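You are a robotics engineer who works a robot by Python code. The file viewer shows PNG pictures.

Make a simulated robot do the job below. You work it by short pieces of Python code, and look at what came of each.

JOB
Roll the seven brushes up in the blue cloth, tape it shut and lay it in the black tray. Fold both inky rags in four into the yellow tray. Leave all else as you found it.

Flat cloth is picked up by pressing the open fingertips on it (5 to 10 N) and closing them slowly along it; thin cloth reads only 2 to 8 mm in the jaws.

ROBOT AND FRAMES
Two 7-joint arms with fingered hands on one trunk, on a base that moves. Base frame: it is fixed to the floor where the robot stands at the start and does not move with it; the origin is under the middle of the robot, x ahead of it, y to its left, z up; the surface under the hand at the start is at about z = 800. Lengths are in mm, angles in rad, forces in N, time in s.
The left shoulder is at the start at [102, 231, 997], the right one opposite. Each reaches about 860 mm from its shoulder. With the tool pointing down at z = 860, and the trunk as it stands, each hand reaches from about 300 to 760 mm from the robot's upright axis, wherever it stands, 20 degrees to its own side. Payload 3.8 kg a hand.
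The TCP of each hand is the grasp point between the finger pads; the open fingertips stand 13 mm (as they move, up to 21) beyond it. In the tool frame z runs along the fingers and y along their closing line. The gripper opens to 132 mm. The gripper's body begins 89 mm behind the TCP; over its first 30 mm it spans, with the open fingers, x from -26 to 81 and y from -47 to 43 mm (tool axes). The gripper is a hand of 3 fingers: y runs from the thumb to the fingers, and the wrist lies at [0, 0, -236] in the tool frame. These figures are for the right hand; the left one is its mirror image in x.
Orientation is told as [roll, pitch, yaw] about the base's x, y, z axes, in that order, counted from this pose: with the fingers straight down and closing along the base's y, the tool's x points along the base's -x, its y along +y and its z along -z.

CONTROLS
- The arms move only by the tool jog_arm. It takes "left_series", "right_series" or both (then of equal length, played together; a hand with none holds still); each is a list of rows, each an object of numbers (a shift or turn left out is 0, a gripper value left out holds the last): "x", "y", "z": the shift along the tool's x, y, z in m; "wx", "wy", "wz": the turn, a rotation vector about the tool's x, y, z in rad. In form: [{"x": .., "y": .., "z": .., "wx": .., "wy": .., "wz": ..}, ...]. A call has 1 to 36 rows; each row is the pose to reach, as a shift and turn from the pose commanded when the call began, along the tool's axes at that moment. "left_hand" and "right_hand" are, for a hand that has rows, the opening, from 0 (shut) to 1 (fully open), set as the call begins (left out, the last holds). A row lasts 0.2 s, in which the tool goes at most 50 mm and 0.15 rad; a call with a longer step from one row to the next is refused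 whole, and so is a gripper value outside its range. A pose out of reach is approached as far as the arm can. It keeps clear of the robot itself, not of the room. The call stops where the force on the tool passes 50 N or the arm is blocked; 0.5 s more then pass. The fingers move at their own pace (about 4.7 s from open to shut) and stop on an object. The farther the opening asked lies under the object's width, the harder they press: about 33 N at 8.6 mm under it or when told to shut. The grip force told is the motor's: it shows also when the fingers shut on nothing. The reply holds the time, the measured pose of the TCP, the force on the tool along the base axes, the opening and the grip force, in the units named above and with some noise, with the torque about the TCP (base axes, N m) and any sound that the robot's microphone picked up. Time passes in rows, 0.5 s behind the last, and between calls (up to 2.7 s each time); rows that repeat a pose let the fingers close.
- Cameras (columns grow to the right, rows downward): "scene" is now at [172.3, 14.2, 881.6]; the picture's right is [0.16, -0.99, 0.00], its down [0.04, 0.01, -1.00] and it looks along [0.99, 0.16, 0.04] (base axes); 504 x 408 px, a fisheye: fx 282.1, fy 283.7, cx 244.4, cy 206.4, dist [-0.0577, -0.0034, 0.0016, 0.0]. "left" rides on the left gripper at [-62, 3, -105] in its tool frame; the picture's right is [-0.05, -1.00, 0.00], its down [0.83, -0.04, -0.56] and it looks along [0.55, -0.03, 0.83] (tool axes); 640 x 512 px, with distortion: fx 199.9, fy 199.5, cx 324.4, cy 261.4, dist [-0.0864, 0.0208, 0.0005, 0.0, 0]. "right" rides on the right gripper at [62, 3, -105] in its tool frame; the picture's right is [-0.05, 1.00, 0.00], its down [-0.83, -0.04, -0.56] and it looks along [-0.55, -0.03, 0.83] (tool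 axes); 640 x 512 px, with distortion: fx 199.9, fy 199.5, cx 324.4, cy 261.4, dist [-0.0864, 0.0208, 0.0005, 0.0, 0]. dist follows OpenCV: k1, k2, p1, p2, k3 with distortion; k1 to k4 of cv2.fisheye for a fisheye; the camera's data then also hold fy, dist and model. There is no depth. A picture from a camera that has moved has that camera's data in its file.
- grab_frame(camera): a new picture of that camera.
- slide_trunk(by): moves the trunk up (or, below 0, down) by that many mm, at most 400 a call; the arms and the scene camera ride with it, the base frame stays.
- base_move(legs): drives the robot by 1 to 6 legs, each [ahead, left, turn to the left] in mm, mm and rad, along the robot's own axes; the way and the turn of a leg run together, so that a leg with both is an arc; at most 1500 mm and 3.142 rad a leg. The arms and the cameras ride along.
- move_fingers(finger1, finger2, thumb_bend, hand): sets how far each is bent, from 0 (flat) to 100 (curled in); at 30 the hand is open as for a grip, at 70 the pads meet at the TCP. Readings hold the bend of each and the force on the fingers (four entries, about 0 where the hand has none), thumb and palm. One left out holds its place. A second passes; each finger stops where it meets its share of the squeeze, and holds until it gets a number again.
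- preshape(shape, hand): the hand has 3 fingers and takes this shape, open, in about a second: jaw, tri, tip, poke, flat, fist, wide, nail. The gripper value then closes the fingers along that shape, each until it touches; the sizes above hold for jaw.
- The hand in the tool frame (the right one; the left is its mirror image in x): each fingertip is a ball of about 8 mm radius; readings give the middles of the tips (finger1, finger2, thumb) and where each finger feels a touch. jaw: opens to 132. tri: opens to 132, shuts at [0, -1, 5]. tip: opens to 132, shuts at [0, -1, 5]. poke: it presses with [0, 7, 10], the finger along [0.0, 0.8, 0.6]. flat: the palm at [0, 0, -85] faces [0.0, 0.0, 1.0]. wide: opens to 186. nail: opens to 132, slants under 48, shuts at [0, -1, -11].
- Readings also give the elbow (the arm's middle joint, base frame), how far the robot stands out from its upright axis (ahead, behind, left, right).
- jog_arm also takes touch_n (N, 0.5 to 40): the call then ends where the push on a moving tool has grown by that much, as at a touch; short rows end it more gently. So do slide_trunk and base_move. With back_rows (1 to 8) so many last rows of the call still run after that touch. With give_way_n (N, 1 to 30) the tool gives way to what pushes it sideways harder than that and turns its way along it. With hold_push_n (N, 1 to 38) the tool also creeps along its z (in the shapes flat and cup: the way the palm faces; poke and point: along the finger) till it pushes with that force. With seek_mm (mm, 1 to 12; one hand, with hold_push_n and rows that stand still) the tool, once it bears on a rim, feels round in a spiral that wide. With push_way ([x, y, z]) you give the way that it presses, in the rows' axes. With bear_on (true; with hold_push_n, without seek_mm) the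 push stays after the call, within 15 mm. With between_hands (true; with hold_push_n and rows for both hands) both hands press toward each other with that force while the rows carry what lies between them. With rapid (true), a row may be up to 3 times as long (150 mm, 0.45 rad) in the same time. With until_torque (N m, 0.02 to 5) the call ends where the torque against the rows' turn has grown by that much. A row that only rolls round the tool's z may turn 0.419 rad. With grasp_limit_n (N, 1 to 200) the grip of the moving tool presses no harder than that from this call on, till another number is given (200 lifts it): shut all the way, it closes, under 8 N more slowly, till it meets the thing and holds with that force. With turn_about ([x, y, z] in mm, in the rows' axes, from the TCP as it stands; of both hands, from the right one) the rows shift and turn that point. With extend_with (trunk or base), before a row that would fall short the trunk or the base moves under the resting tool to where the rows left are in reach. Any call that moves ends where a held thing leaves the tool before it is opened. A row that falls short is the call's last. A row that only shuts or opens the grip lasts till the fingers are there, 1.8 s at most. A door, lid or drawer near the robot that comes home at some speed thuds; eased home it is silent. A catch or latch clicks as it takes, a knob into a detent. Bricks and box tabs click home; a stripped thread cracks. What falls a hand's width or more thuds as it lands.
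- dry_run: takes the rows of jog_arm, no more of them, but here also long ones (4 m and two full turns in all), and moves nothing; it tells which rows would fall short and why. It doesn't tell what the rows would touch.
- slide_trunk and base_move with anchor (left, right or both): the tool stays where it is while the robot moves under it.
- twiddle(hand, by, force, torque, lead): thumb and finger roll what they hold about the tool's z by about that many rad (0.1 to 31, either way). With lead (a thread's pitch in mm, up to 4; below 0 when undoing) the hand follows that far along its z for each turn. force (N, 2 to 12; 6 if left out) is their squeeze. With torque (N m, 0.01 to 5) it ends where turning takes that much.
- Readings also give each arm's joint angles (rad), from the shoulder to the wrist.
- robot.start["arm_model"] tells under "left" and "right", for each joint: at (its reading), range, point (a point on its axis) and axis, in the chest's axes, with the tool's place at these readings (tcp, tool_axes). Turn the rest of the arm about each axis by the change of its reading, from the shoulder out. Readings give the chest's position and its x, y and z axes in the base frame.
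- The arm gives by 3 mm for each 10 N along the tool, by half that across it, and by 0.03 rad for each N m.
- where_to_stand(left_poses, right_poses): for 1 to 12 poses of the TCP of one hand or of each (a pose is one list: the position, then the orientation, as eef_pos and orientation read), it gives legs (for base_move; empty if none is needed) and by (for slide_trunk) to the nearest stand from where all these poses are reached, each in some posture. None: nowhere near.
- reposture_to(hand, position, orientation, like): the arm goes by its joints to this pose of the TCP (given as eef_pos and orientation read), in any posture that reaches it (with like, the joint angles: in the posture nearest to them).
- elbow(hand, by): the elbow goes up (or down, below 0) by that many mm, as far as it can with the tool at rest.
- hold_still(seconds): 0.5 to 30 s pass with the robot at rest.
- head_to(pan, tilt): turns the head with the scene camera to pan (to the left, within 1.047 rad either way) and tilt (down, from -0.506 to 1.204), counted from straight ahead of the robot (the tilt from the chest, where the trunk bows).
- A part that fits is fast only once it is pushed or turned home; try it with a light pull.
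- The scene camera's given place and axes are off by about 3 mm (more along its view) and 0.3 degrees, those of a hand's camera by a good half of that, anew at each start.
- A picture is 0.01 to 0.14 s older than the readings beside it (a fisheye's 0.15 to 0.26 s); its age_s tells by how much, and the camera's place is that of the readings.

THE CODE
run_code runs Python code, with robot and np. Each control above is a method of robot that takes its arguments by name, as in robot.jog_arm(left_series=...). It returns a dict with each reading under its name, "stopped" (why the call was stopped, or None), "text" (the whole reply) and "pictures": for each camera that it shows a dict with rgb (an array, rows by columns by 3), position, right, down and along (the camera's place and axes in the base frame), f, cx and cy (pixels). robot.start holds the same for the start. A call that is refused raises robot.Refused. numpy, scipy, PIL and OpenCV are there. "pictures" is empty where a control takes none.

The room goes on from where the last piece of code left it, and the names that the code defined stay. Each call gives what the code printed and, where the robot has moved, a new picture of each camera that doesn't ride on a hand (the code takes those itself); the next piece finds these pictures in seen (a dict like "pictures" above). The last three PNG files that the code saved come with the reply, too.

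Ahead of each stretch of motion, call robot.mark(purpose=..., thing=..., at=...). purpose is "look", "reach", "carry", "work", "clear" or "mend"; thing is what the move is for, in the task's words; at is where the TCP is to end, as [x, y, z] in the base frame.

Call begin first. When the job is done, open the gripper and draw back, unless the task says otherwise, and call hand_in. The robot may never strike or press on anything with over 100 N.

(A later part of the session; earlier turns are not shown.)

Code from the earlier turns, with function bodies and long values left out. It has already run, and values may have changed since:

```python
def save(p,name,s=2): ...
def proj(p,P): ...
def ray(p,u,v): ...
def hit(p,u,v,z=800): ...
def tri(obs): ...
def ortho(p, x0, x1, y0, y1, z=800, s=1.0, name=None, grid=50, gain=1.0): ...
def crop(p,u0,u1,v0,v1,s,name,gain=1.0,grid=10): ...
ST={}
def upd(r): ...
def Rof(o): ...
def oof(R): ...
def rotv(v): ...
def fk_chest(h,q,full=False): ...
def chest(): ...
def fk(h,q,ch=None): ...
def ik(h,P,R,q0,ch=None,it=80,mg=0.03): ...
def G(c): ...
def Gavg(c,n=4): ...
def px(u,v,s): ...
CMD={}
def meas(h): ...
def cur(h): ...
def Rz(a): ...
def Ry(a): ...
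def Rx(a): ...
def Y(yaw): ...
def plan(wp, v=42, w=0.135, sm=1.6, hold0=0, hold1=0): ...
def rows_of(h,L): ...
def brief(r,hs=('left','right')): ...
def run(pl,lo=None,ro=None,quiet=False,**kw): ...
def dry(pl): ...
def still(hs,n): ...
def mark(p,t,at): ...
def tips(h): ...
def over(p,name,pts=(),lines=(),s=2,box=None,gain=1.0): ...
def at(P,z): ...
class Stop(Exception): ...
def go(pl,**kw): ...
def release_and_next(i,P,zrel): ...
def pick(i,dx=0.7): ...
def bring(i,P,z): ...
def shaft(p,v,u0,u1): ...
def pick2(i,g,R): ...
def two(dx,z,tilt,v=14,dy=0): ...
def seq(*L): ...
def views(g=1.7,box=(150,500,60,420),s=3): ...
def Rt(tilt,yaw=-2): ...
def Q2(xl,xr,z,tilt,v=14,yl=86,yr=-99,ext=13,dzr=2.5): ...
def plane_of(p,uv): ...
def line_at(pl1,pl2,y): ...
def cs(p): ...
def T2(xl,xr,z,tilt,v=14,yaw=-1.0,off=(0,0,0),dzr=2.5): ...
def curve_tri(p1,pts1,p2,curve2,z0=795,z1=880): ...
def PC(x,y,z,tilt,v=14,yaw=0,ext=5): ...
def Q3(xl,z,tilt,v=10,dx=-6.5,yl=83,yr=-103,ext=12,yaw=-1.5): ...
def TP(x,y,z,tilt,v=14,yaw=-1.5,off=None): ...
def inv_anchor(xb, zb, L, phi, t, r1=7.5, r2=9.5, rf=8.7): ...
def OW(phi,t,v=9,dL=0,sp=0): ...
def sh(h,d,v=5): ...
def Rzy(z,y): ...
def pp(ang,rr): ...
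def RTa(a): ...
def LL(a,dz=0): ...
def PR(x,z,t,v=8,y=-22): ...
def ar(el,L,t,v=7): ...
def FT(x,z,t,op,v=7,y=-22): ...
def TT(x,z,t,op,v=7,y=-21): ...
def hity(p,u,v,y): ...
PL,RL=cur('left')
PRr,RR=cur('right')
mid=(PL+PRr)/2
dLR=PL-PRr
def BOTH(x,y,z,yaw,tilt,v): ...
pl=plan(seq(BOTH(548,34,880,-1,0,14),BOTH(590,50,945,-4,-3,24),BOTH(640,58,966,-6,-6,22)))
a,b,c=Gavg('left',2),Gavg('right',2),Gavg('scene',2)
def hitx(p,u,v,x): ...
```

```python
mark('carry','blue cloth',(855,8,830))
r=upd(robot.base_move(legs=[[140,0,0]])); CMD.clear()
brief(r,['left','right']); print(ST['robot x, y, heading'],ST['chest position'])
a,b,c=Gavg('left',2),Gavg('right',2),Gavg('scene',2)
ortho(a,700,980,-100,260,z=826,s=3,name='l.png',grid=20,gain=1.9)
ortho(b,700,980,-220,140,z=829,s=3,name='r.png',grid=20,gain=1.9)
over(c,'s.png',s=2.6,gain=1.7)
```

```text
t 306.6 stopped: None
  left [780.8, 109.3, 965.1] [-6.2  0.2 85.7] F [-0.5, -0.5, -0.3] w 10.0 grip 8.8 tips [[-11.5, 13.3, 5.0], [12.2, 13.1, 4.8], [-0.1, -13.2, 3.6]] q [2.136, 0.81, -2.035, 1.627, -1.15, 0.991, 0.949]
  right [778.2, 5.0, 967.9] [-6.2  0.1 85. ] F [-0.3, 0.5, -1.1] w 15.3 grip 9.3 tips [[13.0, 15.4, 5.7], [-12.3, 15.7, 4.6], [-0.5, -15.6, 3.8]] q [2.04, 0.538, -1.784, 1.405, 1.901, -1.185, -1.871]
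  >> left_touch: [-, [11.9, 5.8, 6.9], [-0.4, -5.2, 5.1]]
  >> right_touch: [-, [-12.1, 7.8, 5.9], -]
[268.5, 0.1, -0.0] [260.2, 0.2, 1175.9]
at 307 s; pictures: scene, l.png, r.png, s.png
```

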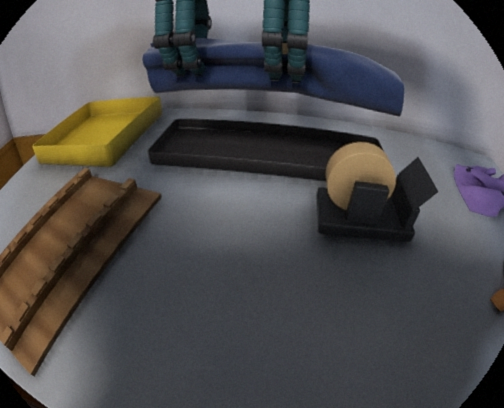

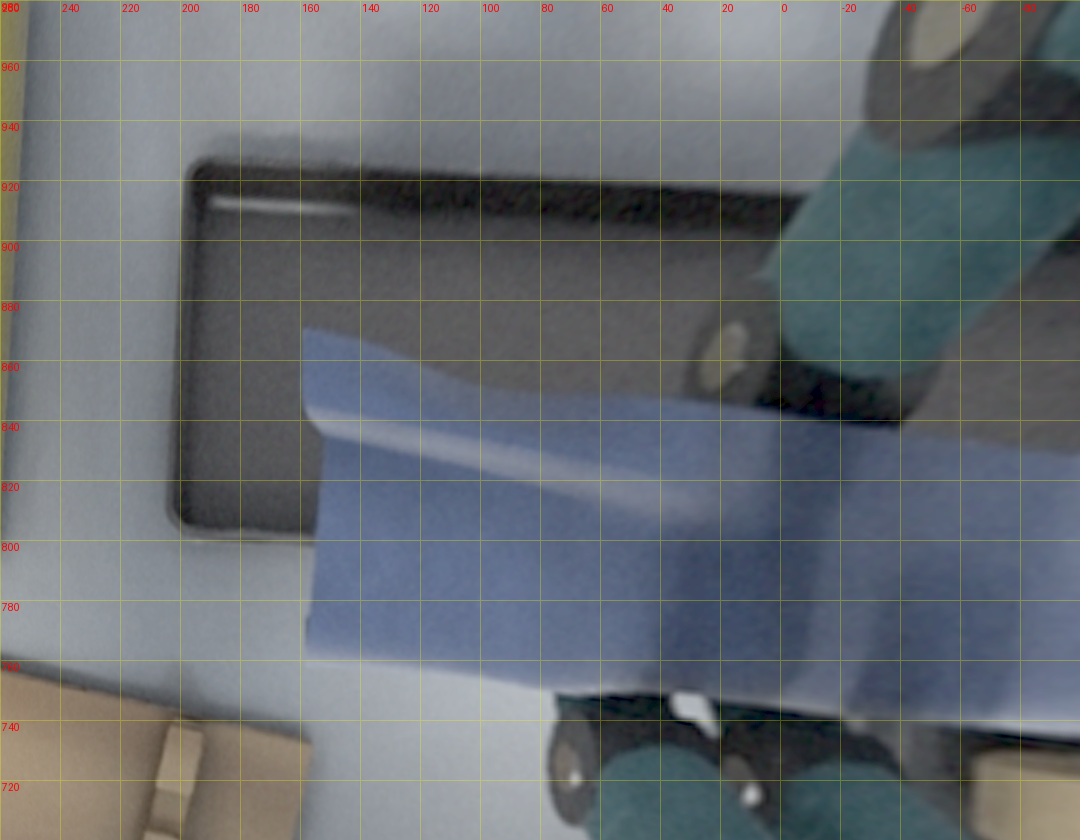

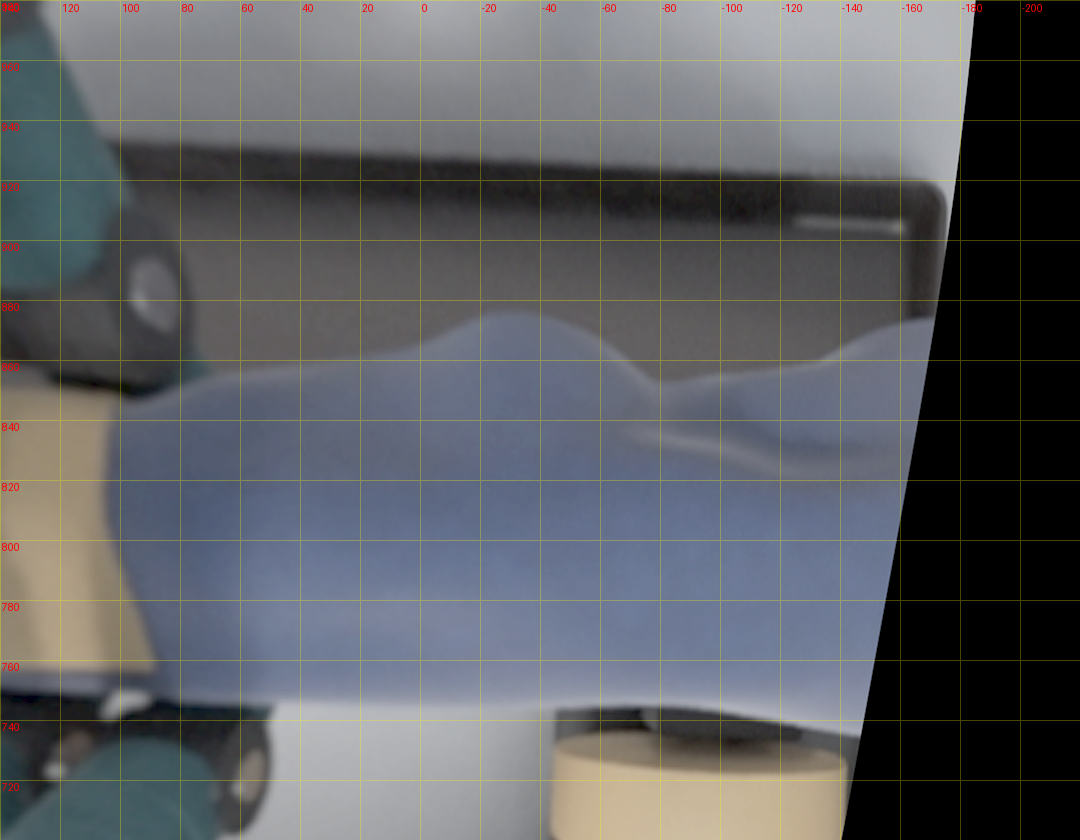

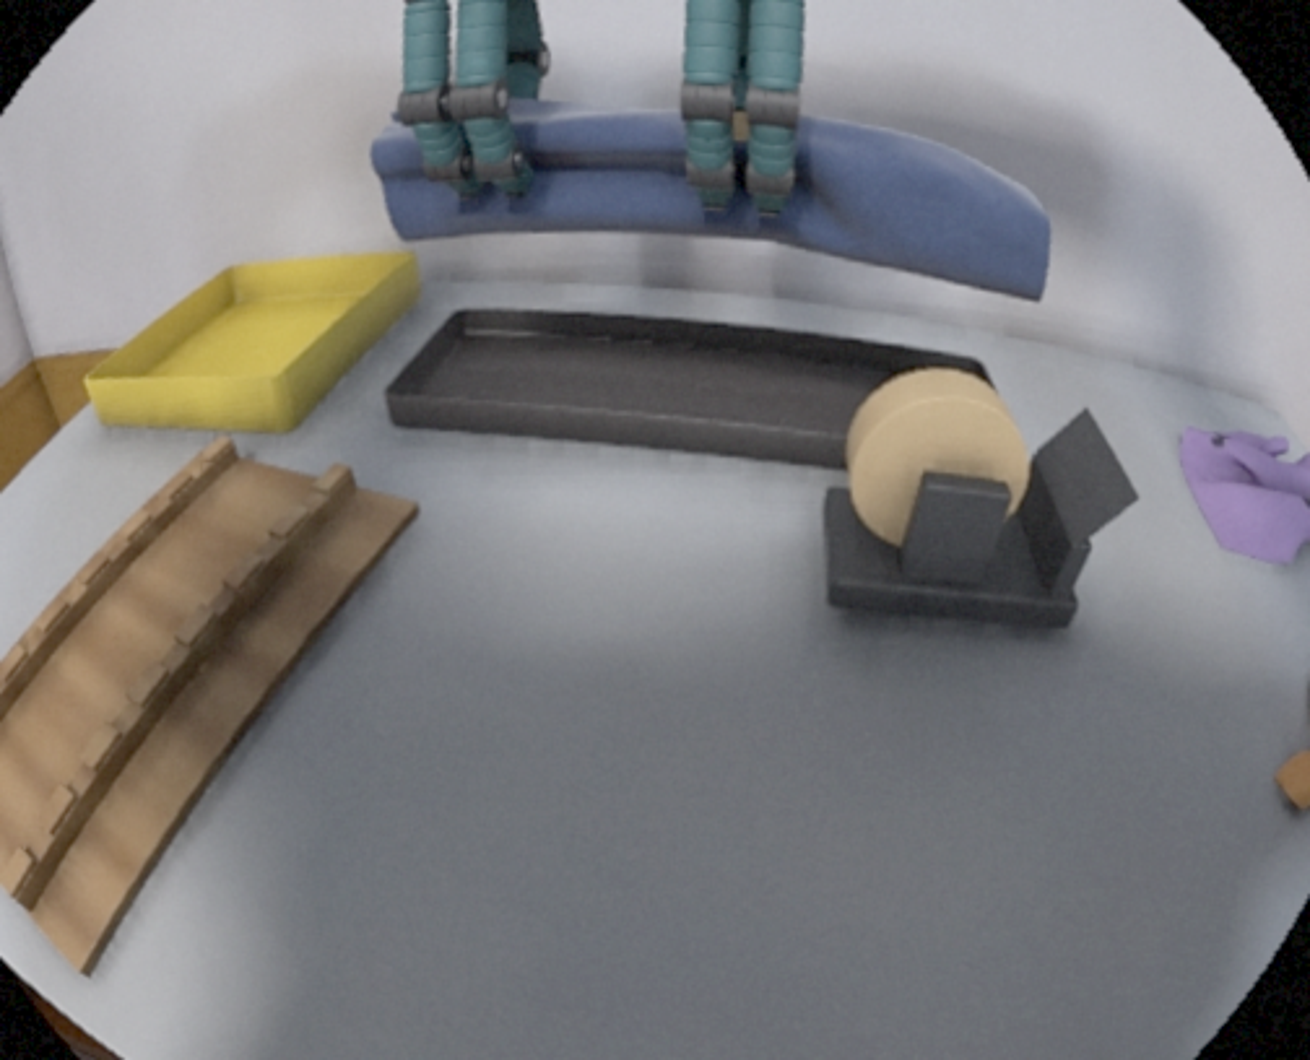

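```python
def B2(dx,z,tilt,v,f=1):
    R=Rt(tilt,-2.5)
    return {'left':(np.array([860+dx,112,z]),R,v),'right':(np.array([865+dx-4*(1-f),7.3,z+3]),R,v)}
pl=plan(seq(B2(-30,955,-7,26,0),B2(-4,905,-7,24),B2(-1,852,-7,13)))
dry(plan(seq(B2(-30,955,-7,26,0),B2(-4,905,-7,24),B2(0,822,-7,13))))
mark('carry','blue cloth',(865,7,836))
r=go(pl)
a,b,c=Gavg('left',2),Gavg('right',2),Gavg('scene',2)
over(a,'l.png',s=2,gain=1.7)
over(b,'r.png',s=2,gain=1.7)
over(c,'s.png',s=4,box=(120,450,60,220),gain=1.9)
```

```text
dry 13 rows: every row is in reach
left fingertips at the last pose, as now bent (base frame): [[848.0, 124.0, 815.0], [847.0, 101.0, 815.0], [874.0, 111.0, 819.0]]
right fingertips at the last pose, as now bent (base frame): [[850.0, -4.0, 818.0], [851.0, 20.0, 818.0], [881.0, 7.0, 823.0]]
t 309.1 stopped: None
  left [859.2, 111.5, 851.3] [-7.  -0.1 87.3] F [0.2, -2.3, -0.5] w 10.0 grip 8.7 tips [[-11.5, 13.3, 5.0], [12.5, 11.7, 4.9], [-0.1, -13.2, 3.6]] q [1.843, 0.581, -2.019, 1.159, -1.169, 0.934, 0.771]
  right [864.0, 8.4, 854.4] [-7.  -0.2 87.5] F [-0.4, 2.1, -1.4] w 13.5 grip 8.9 tips [[12.6, 13.9, 4.8], [-12.3, 15.7, 4.6], [-0.5, -15.6, 3.8]] q [1.765, 0.26, -1.773, 0.794, 1.84, -1.147, -2.239]
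  >> left_touch: [-, [11.0, 5.2, 6.8], [0.3, -6.2, 6.1]]
  >> right_touch: [-, [-12.0, 7.6, 6.9], -]
  >> left joints allow a turn about the tool's z of: [3.84, -2.443]
  >> right joints allow a turn about the tool's z of: [5.411, -0.698]
at 310 s; pictures: scene, l.png, r.png, s.png
```

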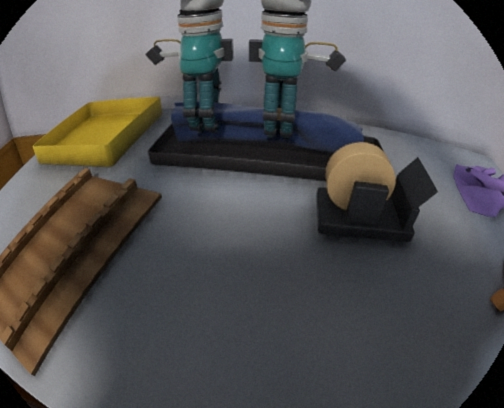

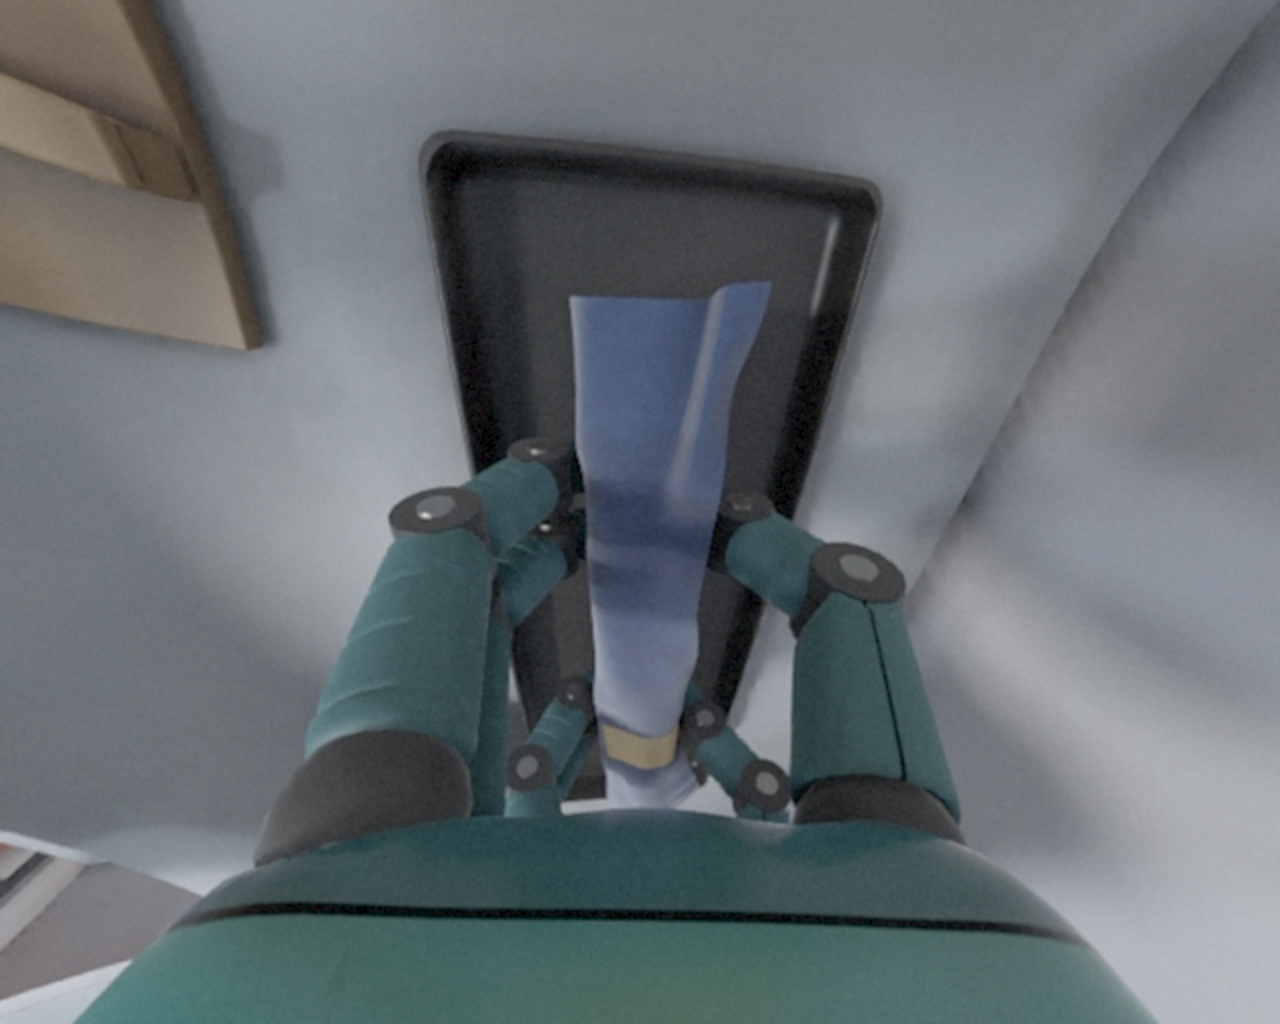

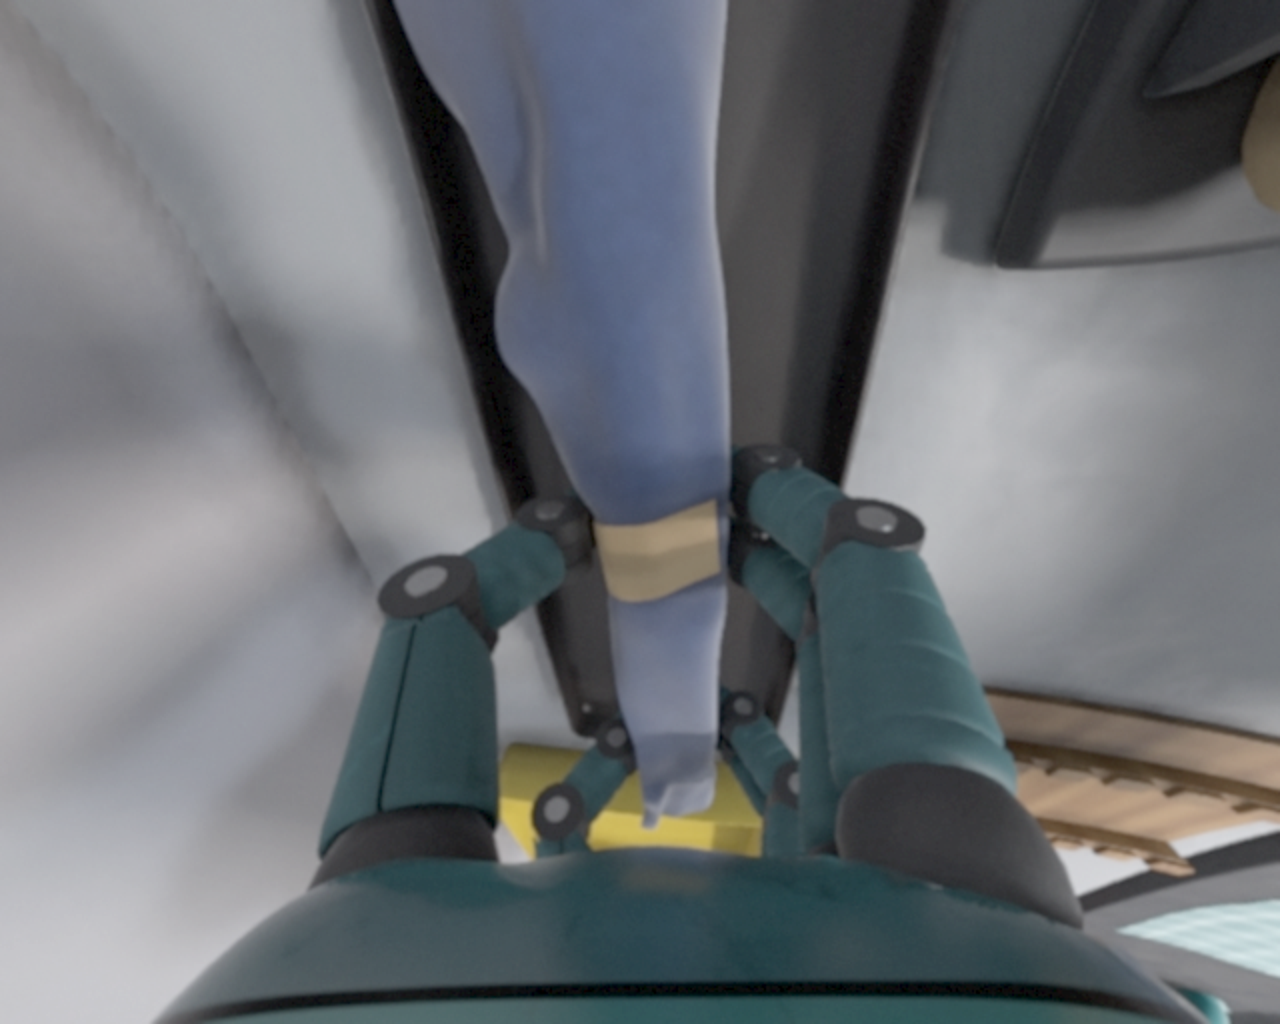

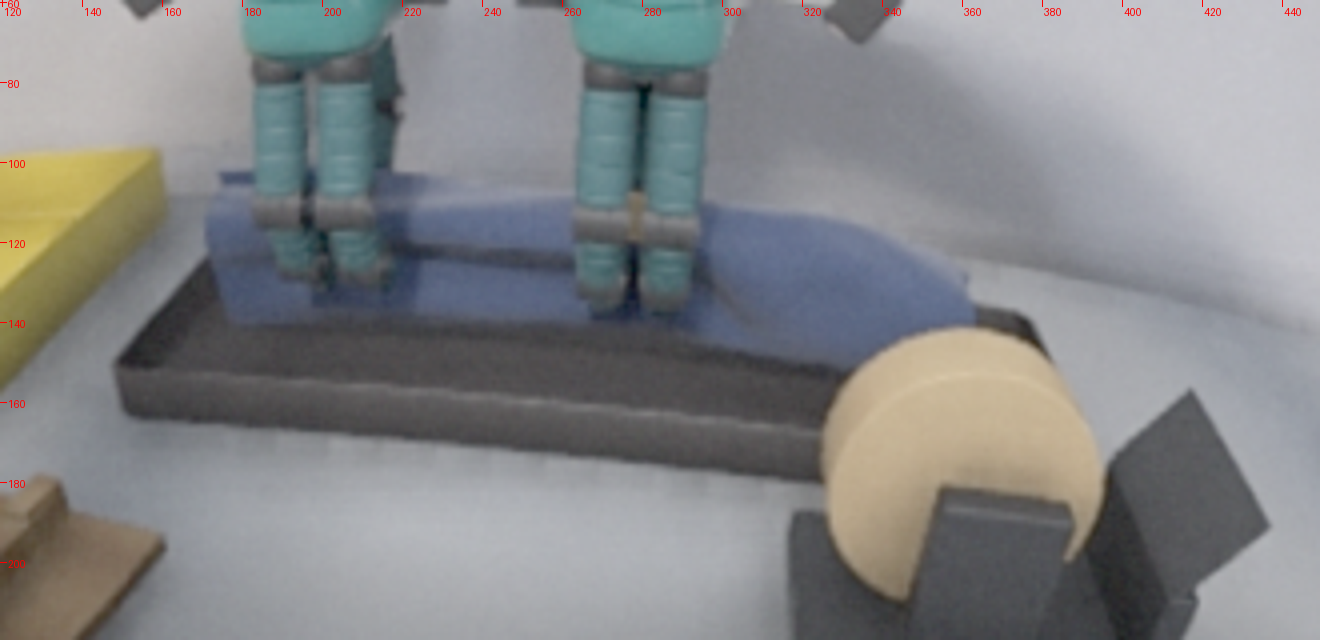

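```python
def B3(z,v,dx=-4):
    R=Rt(-7,-2.5); return {'left':(np.array([860+dx,111.3,z]),R,v),'right':(np.array([863.5+dx,8.6,z+3]),R,v)}
mark('carry','blue cloth',(860,8,838))
r=go(plan(seq(B3(837,5))),touch_n=6)
mark('clear','blue cloth',(860,8,860))
r=go(plan(seq(B3(830,1.6),B3(858,10))),lo=58,ro=58)
a,b,c=Gavg('left',3),Gavg('right',3),Gavg('scene',3)
over(a,'l.png',s=3,box=(180,480,50,410),gain=1.7)
over(b,'r.png',s=3,box=(170,490,0,410),gain=1.7)
over(c,'s.png',s=4,box=(120,450,60,220),gain=1.9)
```

```text
t 311.8 stopped: None
  left [856.4, 111.1, 838.3] [-7.1 -0.2 87.4] F [-0.4, -1.0, 4.0] w 10.5 grip 9.4 tips [[-11.9, 11.8, 5.3], [11.8, 12.4, 3.8], [-0.1, -13.2, 3.6]] q [1.822, 0.569, -2.028, 1.157, -1.183, 0.909, 0.785]
  right [860.0, 8.5, 840.7] [-7.2 -0.2 87.5] F [0.8, 0.9, 3.3] w 13.3 grip 4.8 tips [[12.6, 13.9, 4.8], [-12.8, 13.5, 5.4], [-0.1, -14.3, 4.1]] q [1.742, 0.255, -1.778, 0.803, 1.819, -1.124, -2.222]
  >> left_touch: [[-12.3, 5.1, 7.3], [11.0, 4.7, 5.0], [0.3, -6.2, 6.1]]
  >> right_touch: [-, [-11.0, 5.8, 7.1], [0.9, -9.3, 11.1]]
  >> left joints allow a turn about the tool's z of: [3.84, -2.443]
  >> right joints allow a turn about the tool's z of: [5.411, -0.698]
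t 315.2 stopped: None
  left [856.3, 111.6, 857.5] [-7.  -0.2 87.3] F [-0.2, -0.3, -0.5] w 57.6 grip 0.1 tips [[-12.6, 37.2, 4.5], [11.6, 37.0, 6.0], [0.7, -37.6, 4.0]] q [1.855, 0.595, -2.016, 1.185, -1.176, 0.939, 0.785]
  right [859.8, 8.5, 860.8] [-7.  -0.1 87.4] F [0.2, -0.2, 0.0] w 57.8 grip 0.1 tips [[11.9, 36.4, 4.4], [-12.4, 37.2, 5.4], [0.5, -37.7, 4.2]] q [1.772, 0.283, -1.754, 0.843, 1.815, -1.155, -2.206]
  >> left joints allow a turn about the tool's z of: [3.84, -2.443]
  >> right joints allow a turn about the tool's z of: [5.411, -0.698]
at 315 s; pictures: scene, l.png, r.png, s.png
```

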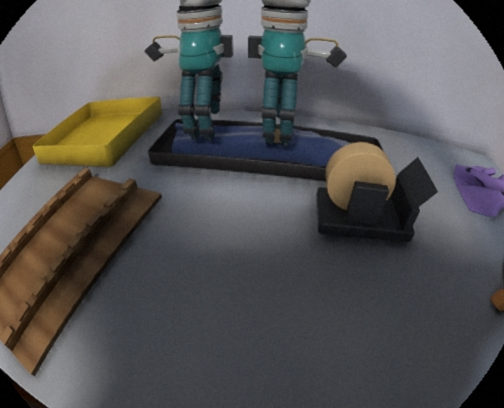

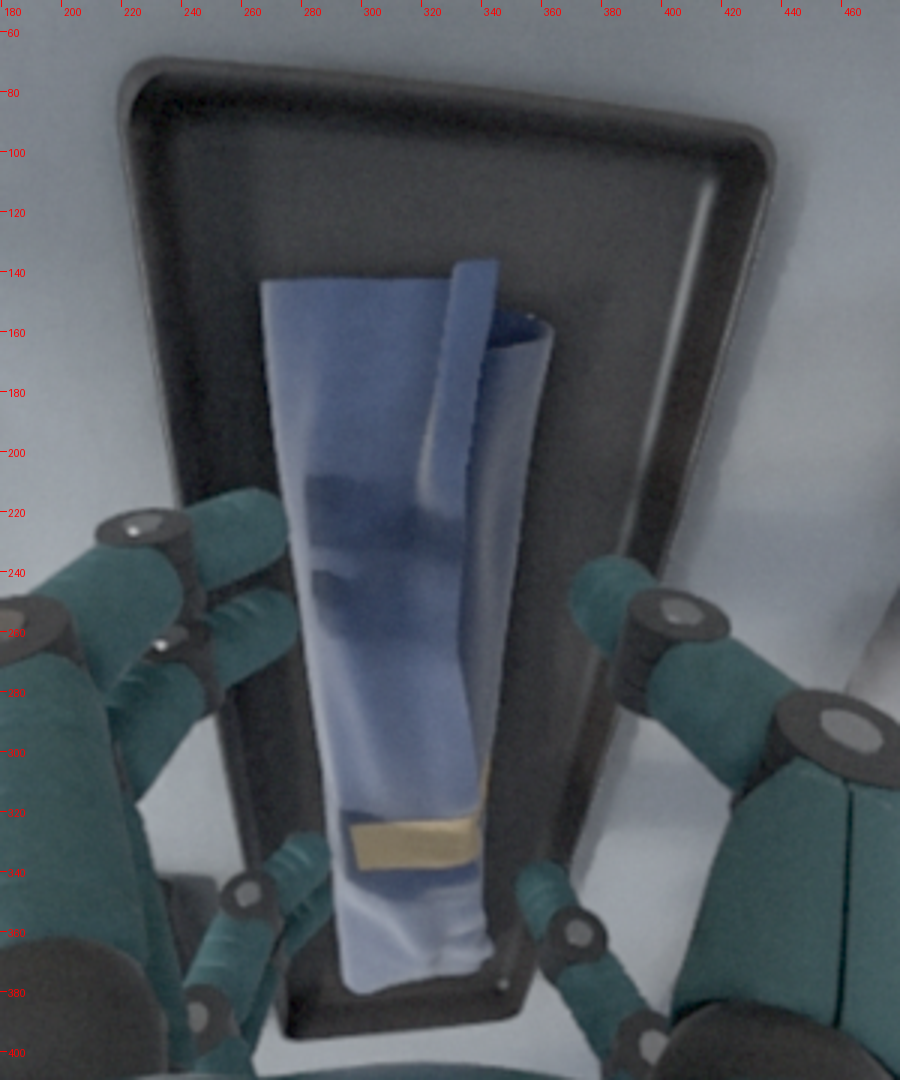

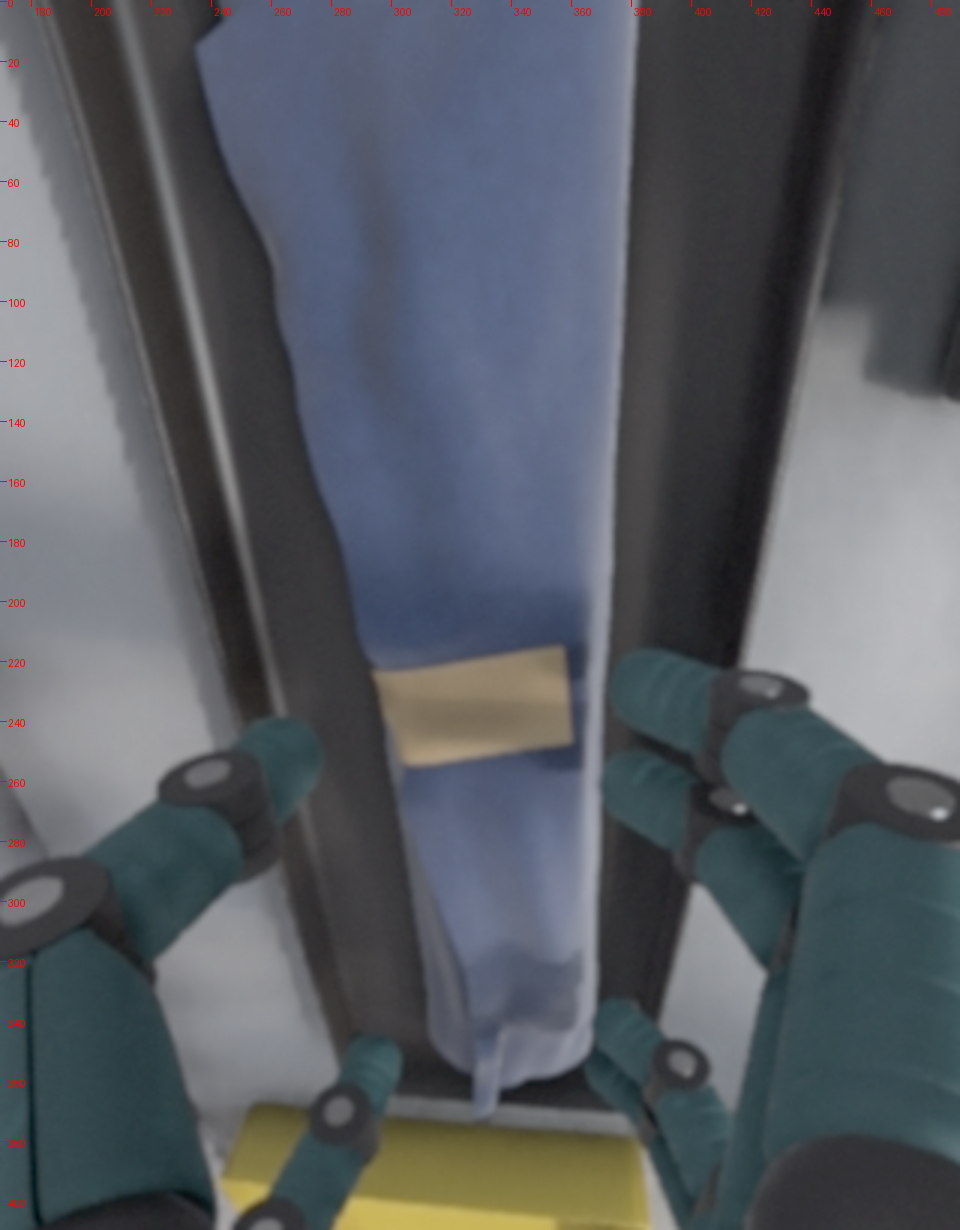

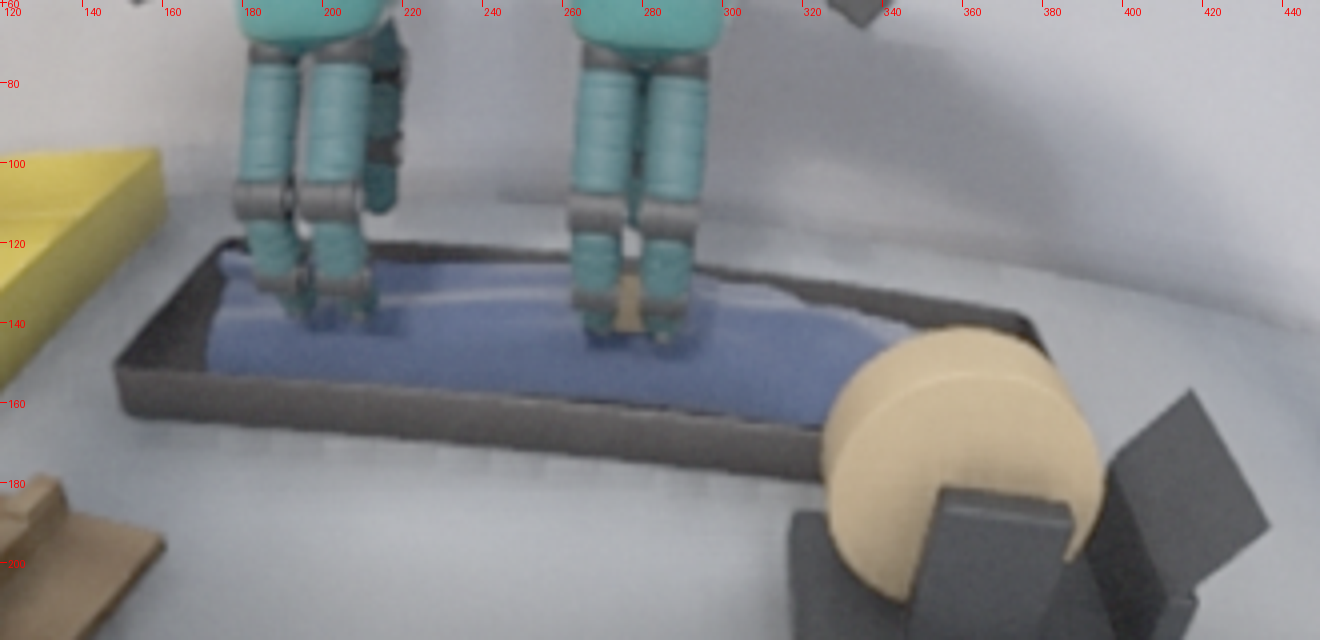

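```python
a,b=Gavg('left',6),Gavg('right',6)
crop(a,285,365,285,350,14,'l.png',gain=1.8)
crop(b,275,380,195,280,11,'r.png',gain=1.8)
print('end',tri([(b,358,214.5),(cs(c),283,143)]))
print('a rear',[hit(a,u,v,820).round() for u,v in[(267,145),(277,230),(288,300)]],'front',[hit(a,u,v,812).round() for u,v in[(363,160),(352,230),(344,290)]])
print('b rear',[hit(b,u,v,823).round() for u,v in[(381,20),(376,150),(372,230)]],'front',[hit(b,u,v,830).round() for u,v in[(236,16),(268,130),(293,222)]])
```

```text
end (array([838.30029972,  -3.24775137, 831.51002454]), array([1.4, 1.4]))
a rear [array([825., 167., 820.]), array([825., 109., 820.]), array([826.,  35., 820.])] front [array([890., 157., 812.]), array([886., 102., 812.]), array([883.,  35., 812.])]
b rear [array([826., -99., 823.]), array([827., -41., 823.]), array([828.,  14., 823.])] front [array([ 896., -108.,  830.]), array([891., -58., 830.]), array([886.,   2., 830.])]
at 315 s; pictures: l.png, r.png
```

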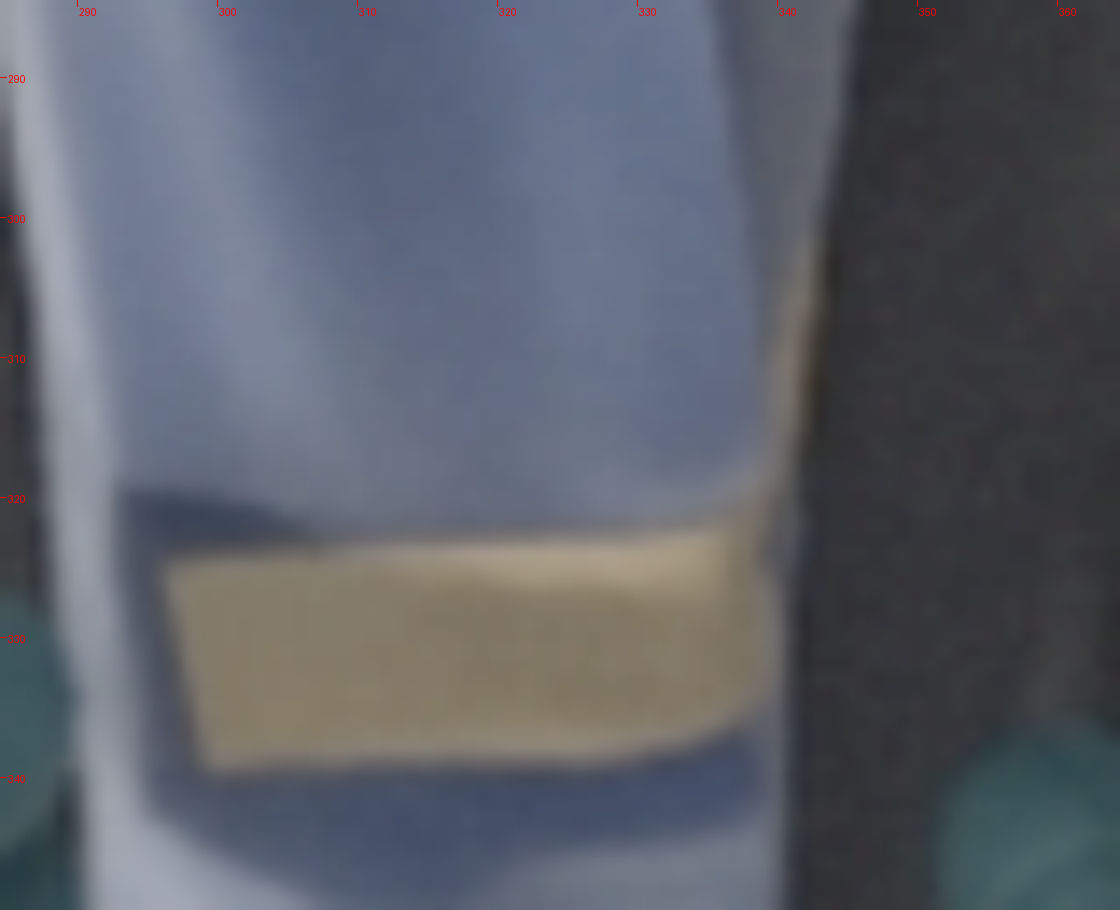

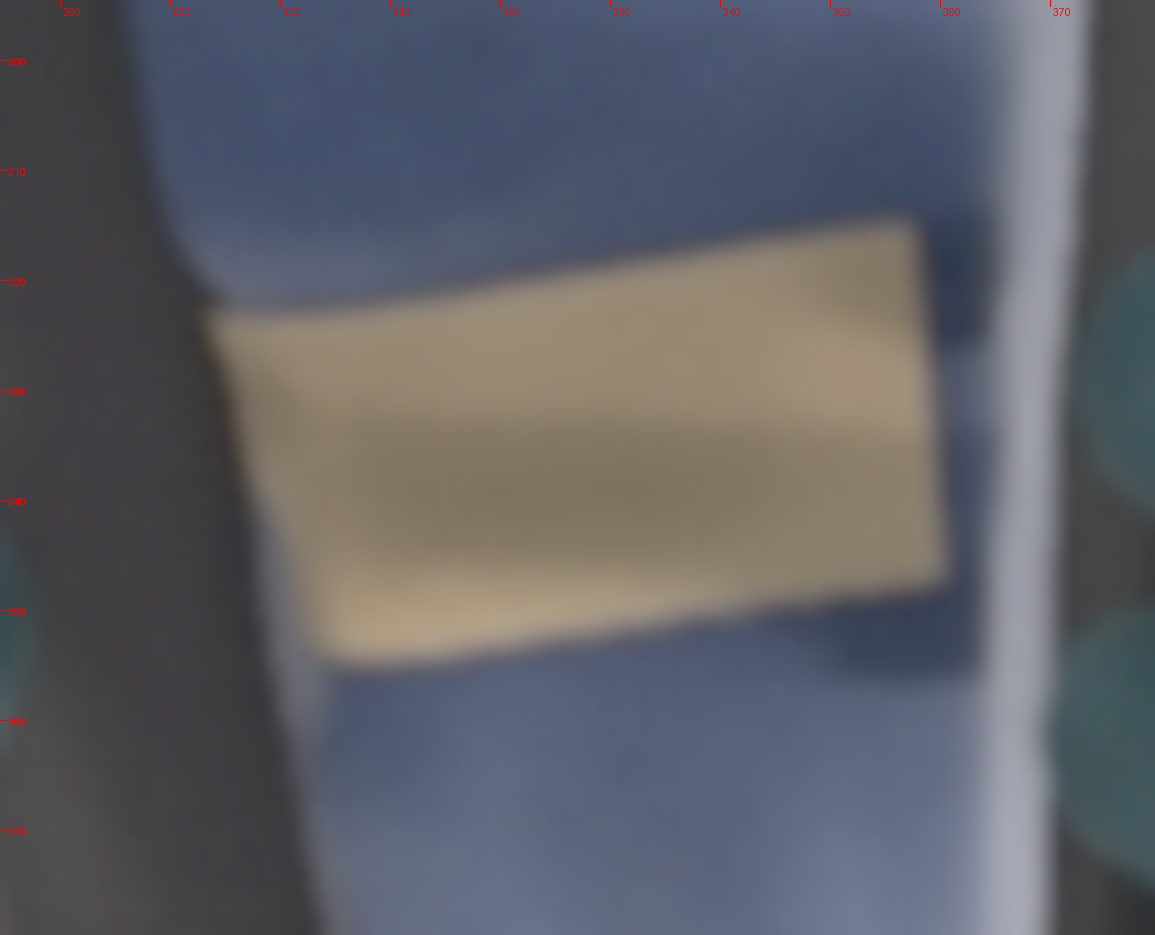

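```python
Rv=Rt(-3,-2.5); PL,RL=cur('left'); PRr,RR=cur('right')
pl=plan({'right':[(PRr+[-1,0,8],Rv,1.6),((858,8.5,851),Rv,6)],'left':[(PL+[-4,4,45],RL,10),((800,150,935),Rt(-5,0),25)]})
mark('work','tape',(858,8.5,843))
r=go(pl,ro=9,quiet=True)
r=run(plan({'right':[((858,8.5,838),Rv,2)]},sm=1),touch_n=3.5)
print(tips('right').round(1))
b,c=Gavg('right',3),Gavg('scene',3)
over(b,'r.png',s=3,box=(170,490,0,410),gain=1.7)
over(c,'s.png',s=4,box=(120,450,60,220),gain=1.9)
```

```text
t 320.0 stopped: stopped in row 7 (right hand): the force on the tool changed by as much as was asked; the commanded pose now lies on the row's line, as far along as the tool got
  right [859.0, 9.0, 843.6] [-3.1  0.1 87.4] F [0.5, -0.4, 2.6] w 7.5 grip 0.1 tips [[11.6, 12.3, 5.5], [-12.0, 13.1, 5.9], [-0.3, -13.2, 3.7]] q [1.716, 0.197, -1.71, 0.648, 1.845, -1.23, -2.334]
  >> right joints allow a turn about the tool's z of: [5.411, -0.698]
  >> stopped in row 7 (right hand): the force on the tool changed by as much as was asked; the commanded pose now lies on the row's line, as far along as the tool got
[[846.5  -2.1 837.5]
 [846.8  21.6 837. ]
 [872.4   8.7 840.6]]
at 320 s; pictures: scene, r.png, s.png
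```

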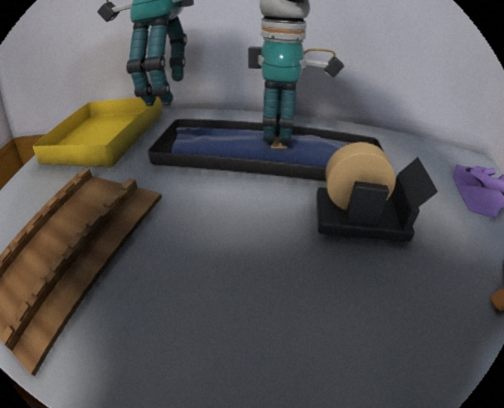

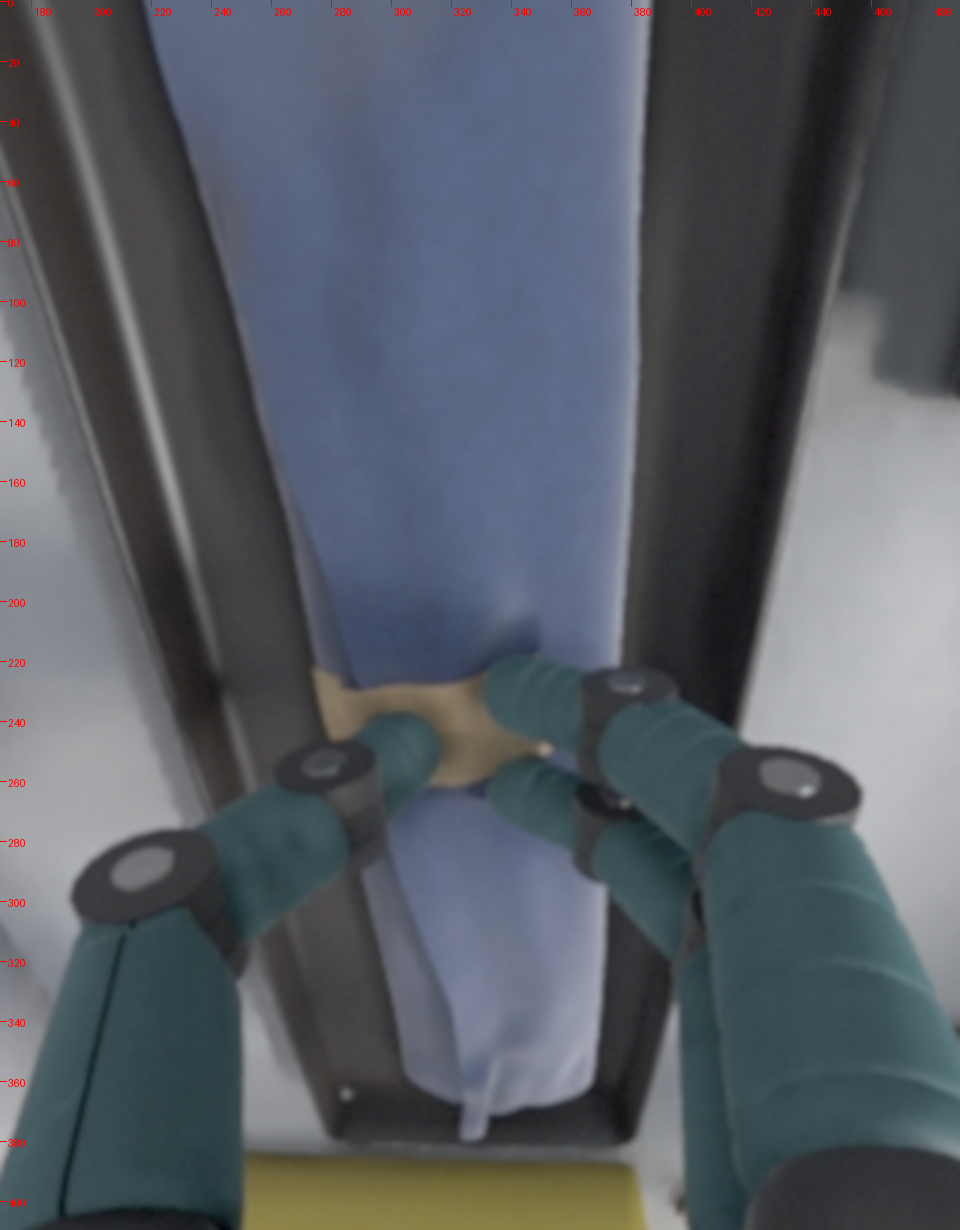

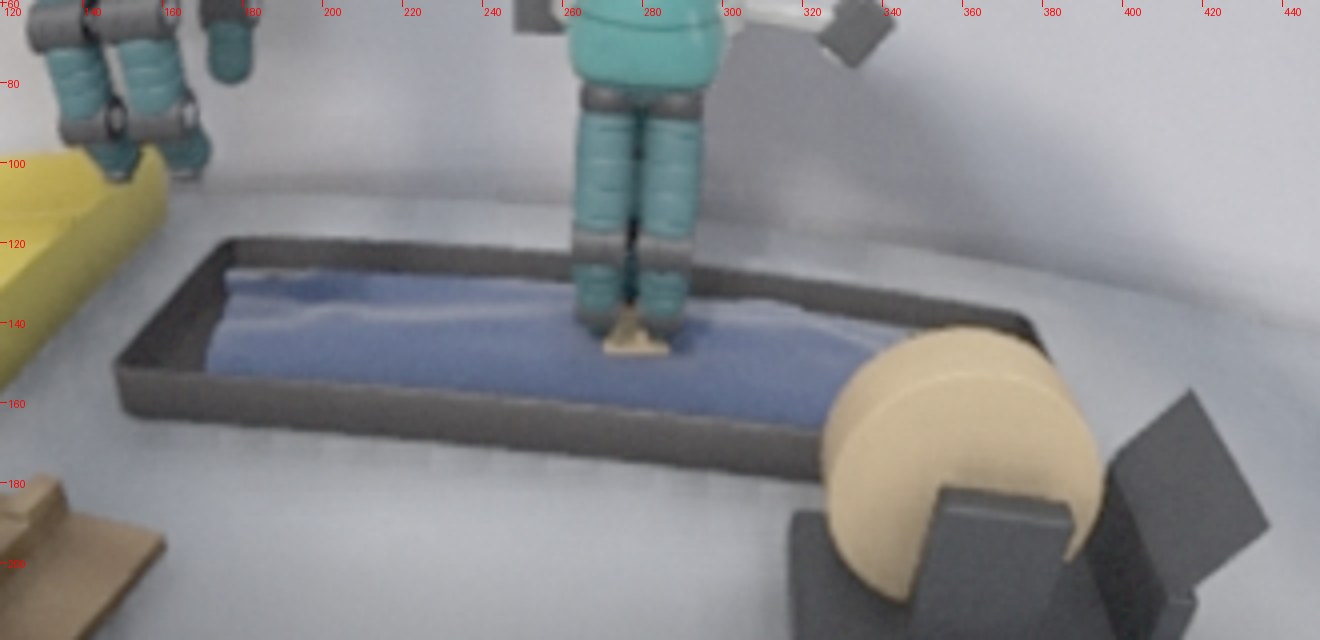

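```python
PRr,RR=cur('right')
mark('clear','tape',(850,-60,960))
r=go(plan({'right':[(PRr+[0,0,25],RR,14),((850,-55,960),Rt(0,-2),35)]}),ro=40,quiet=True)
b=Gavg('right',4); c=Gavg('scene',4); bRoll=b; cRoll=c
over(b,'r.png',s=3,box=(170,490,20,410),gain=1.7)
over(c,'l.png',s=4,box=(120,450,80,220),gain=1.9)
mark('look','inky rags',cur('right')[0])
r=upd(robot.head_to(pan=-0.85,tilt=0.62))
c=Gavg('scene',6); over(c,'s.png',s=2.7,gain=1.5); print(c['position'])
```

```text
[ 438.3  -63.4 1046.8]
at 323 s; pictures: scene, r.png, l.png, s.png
```

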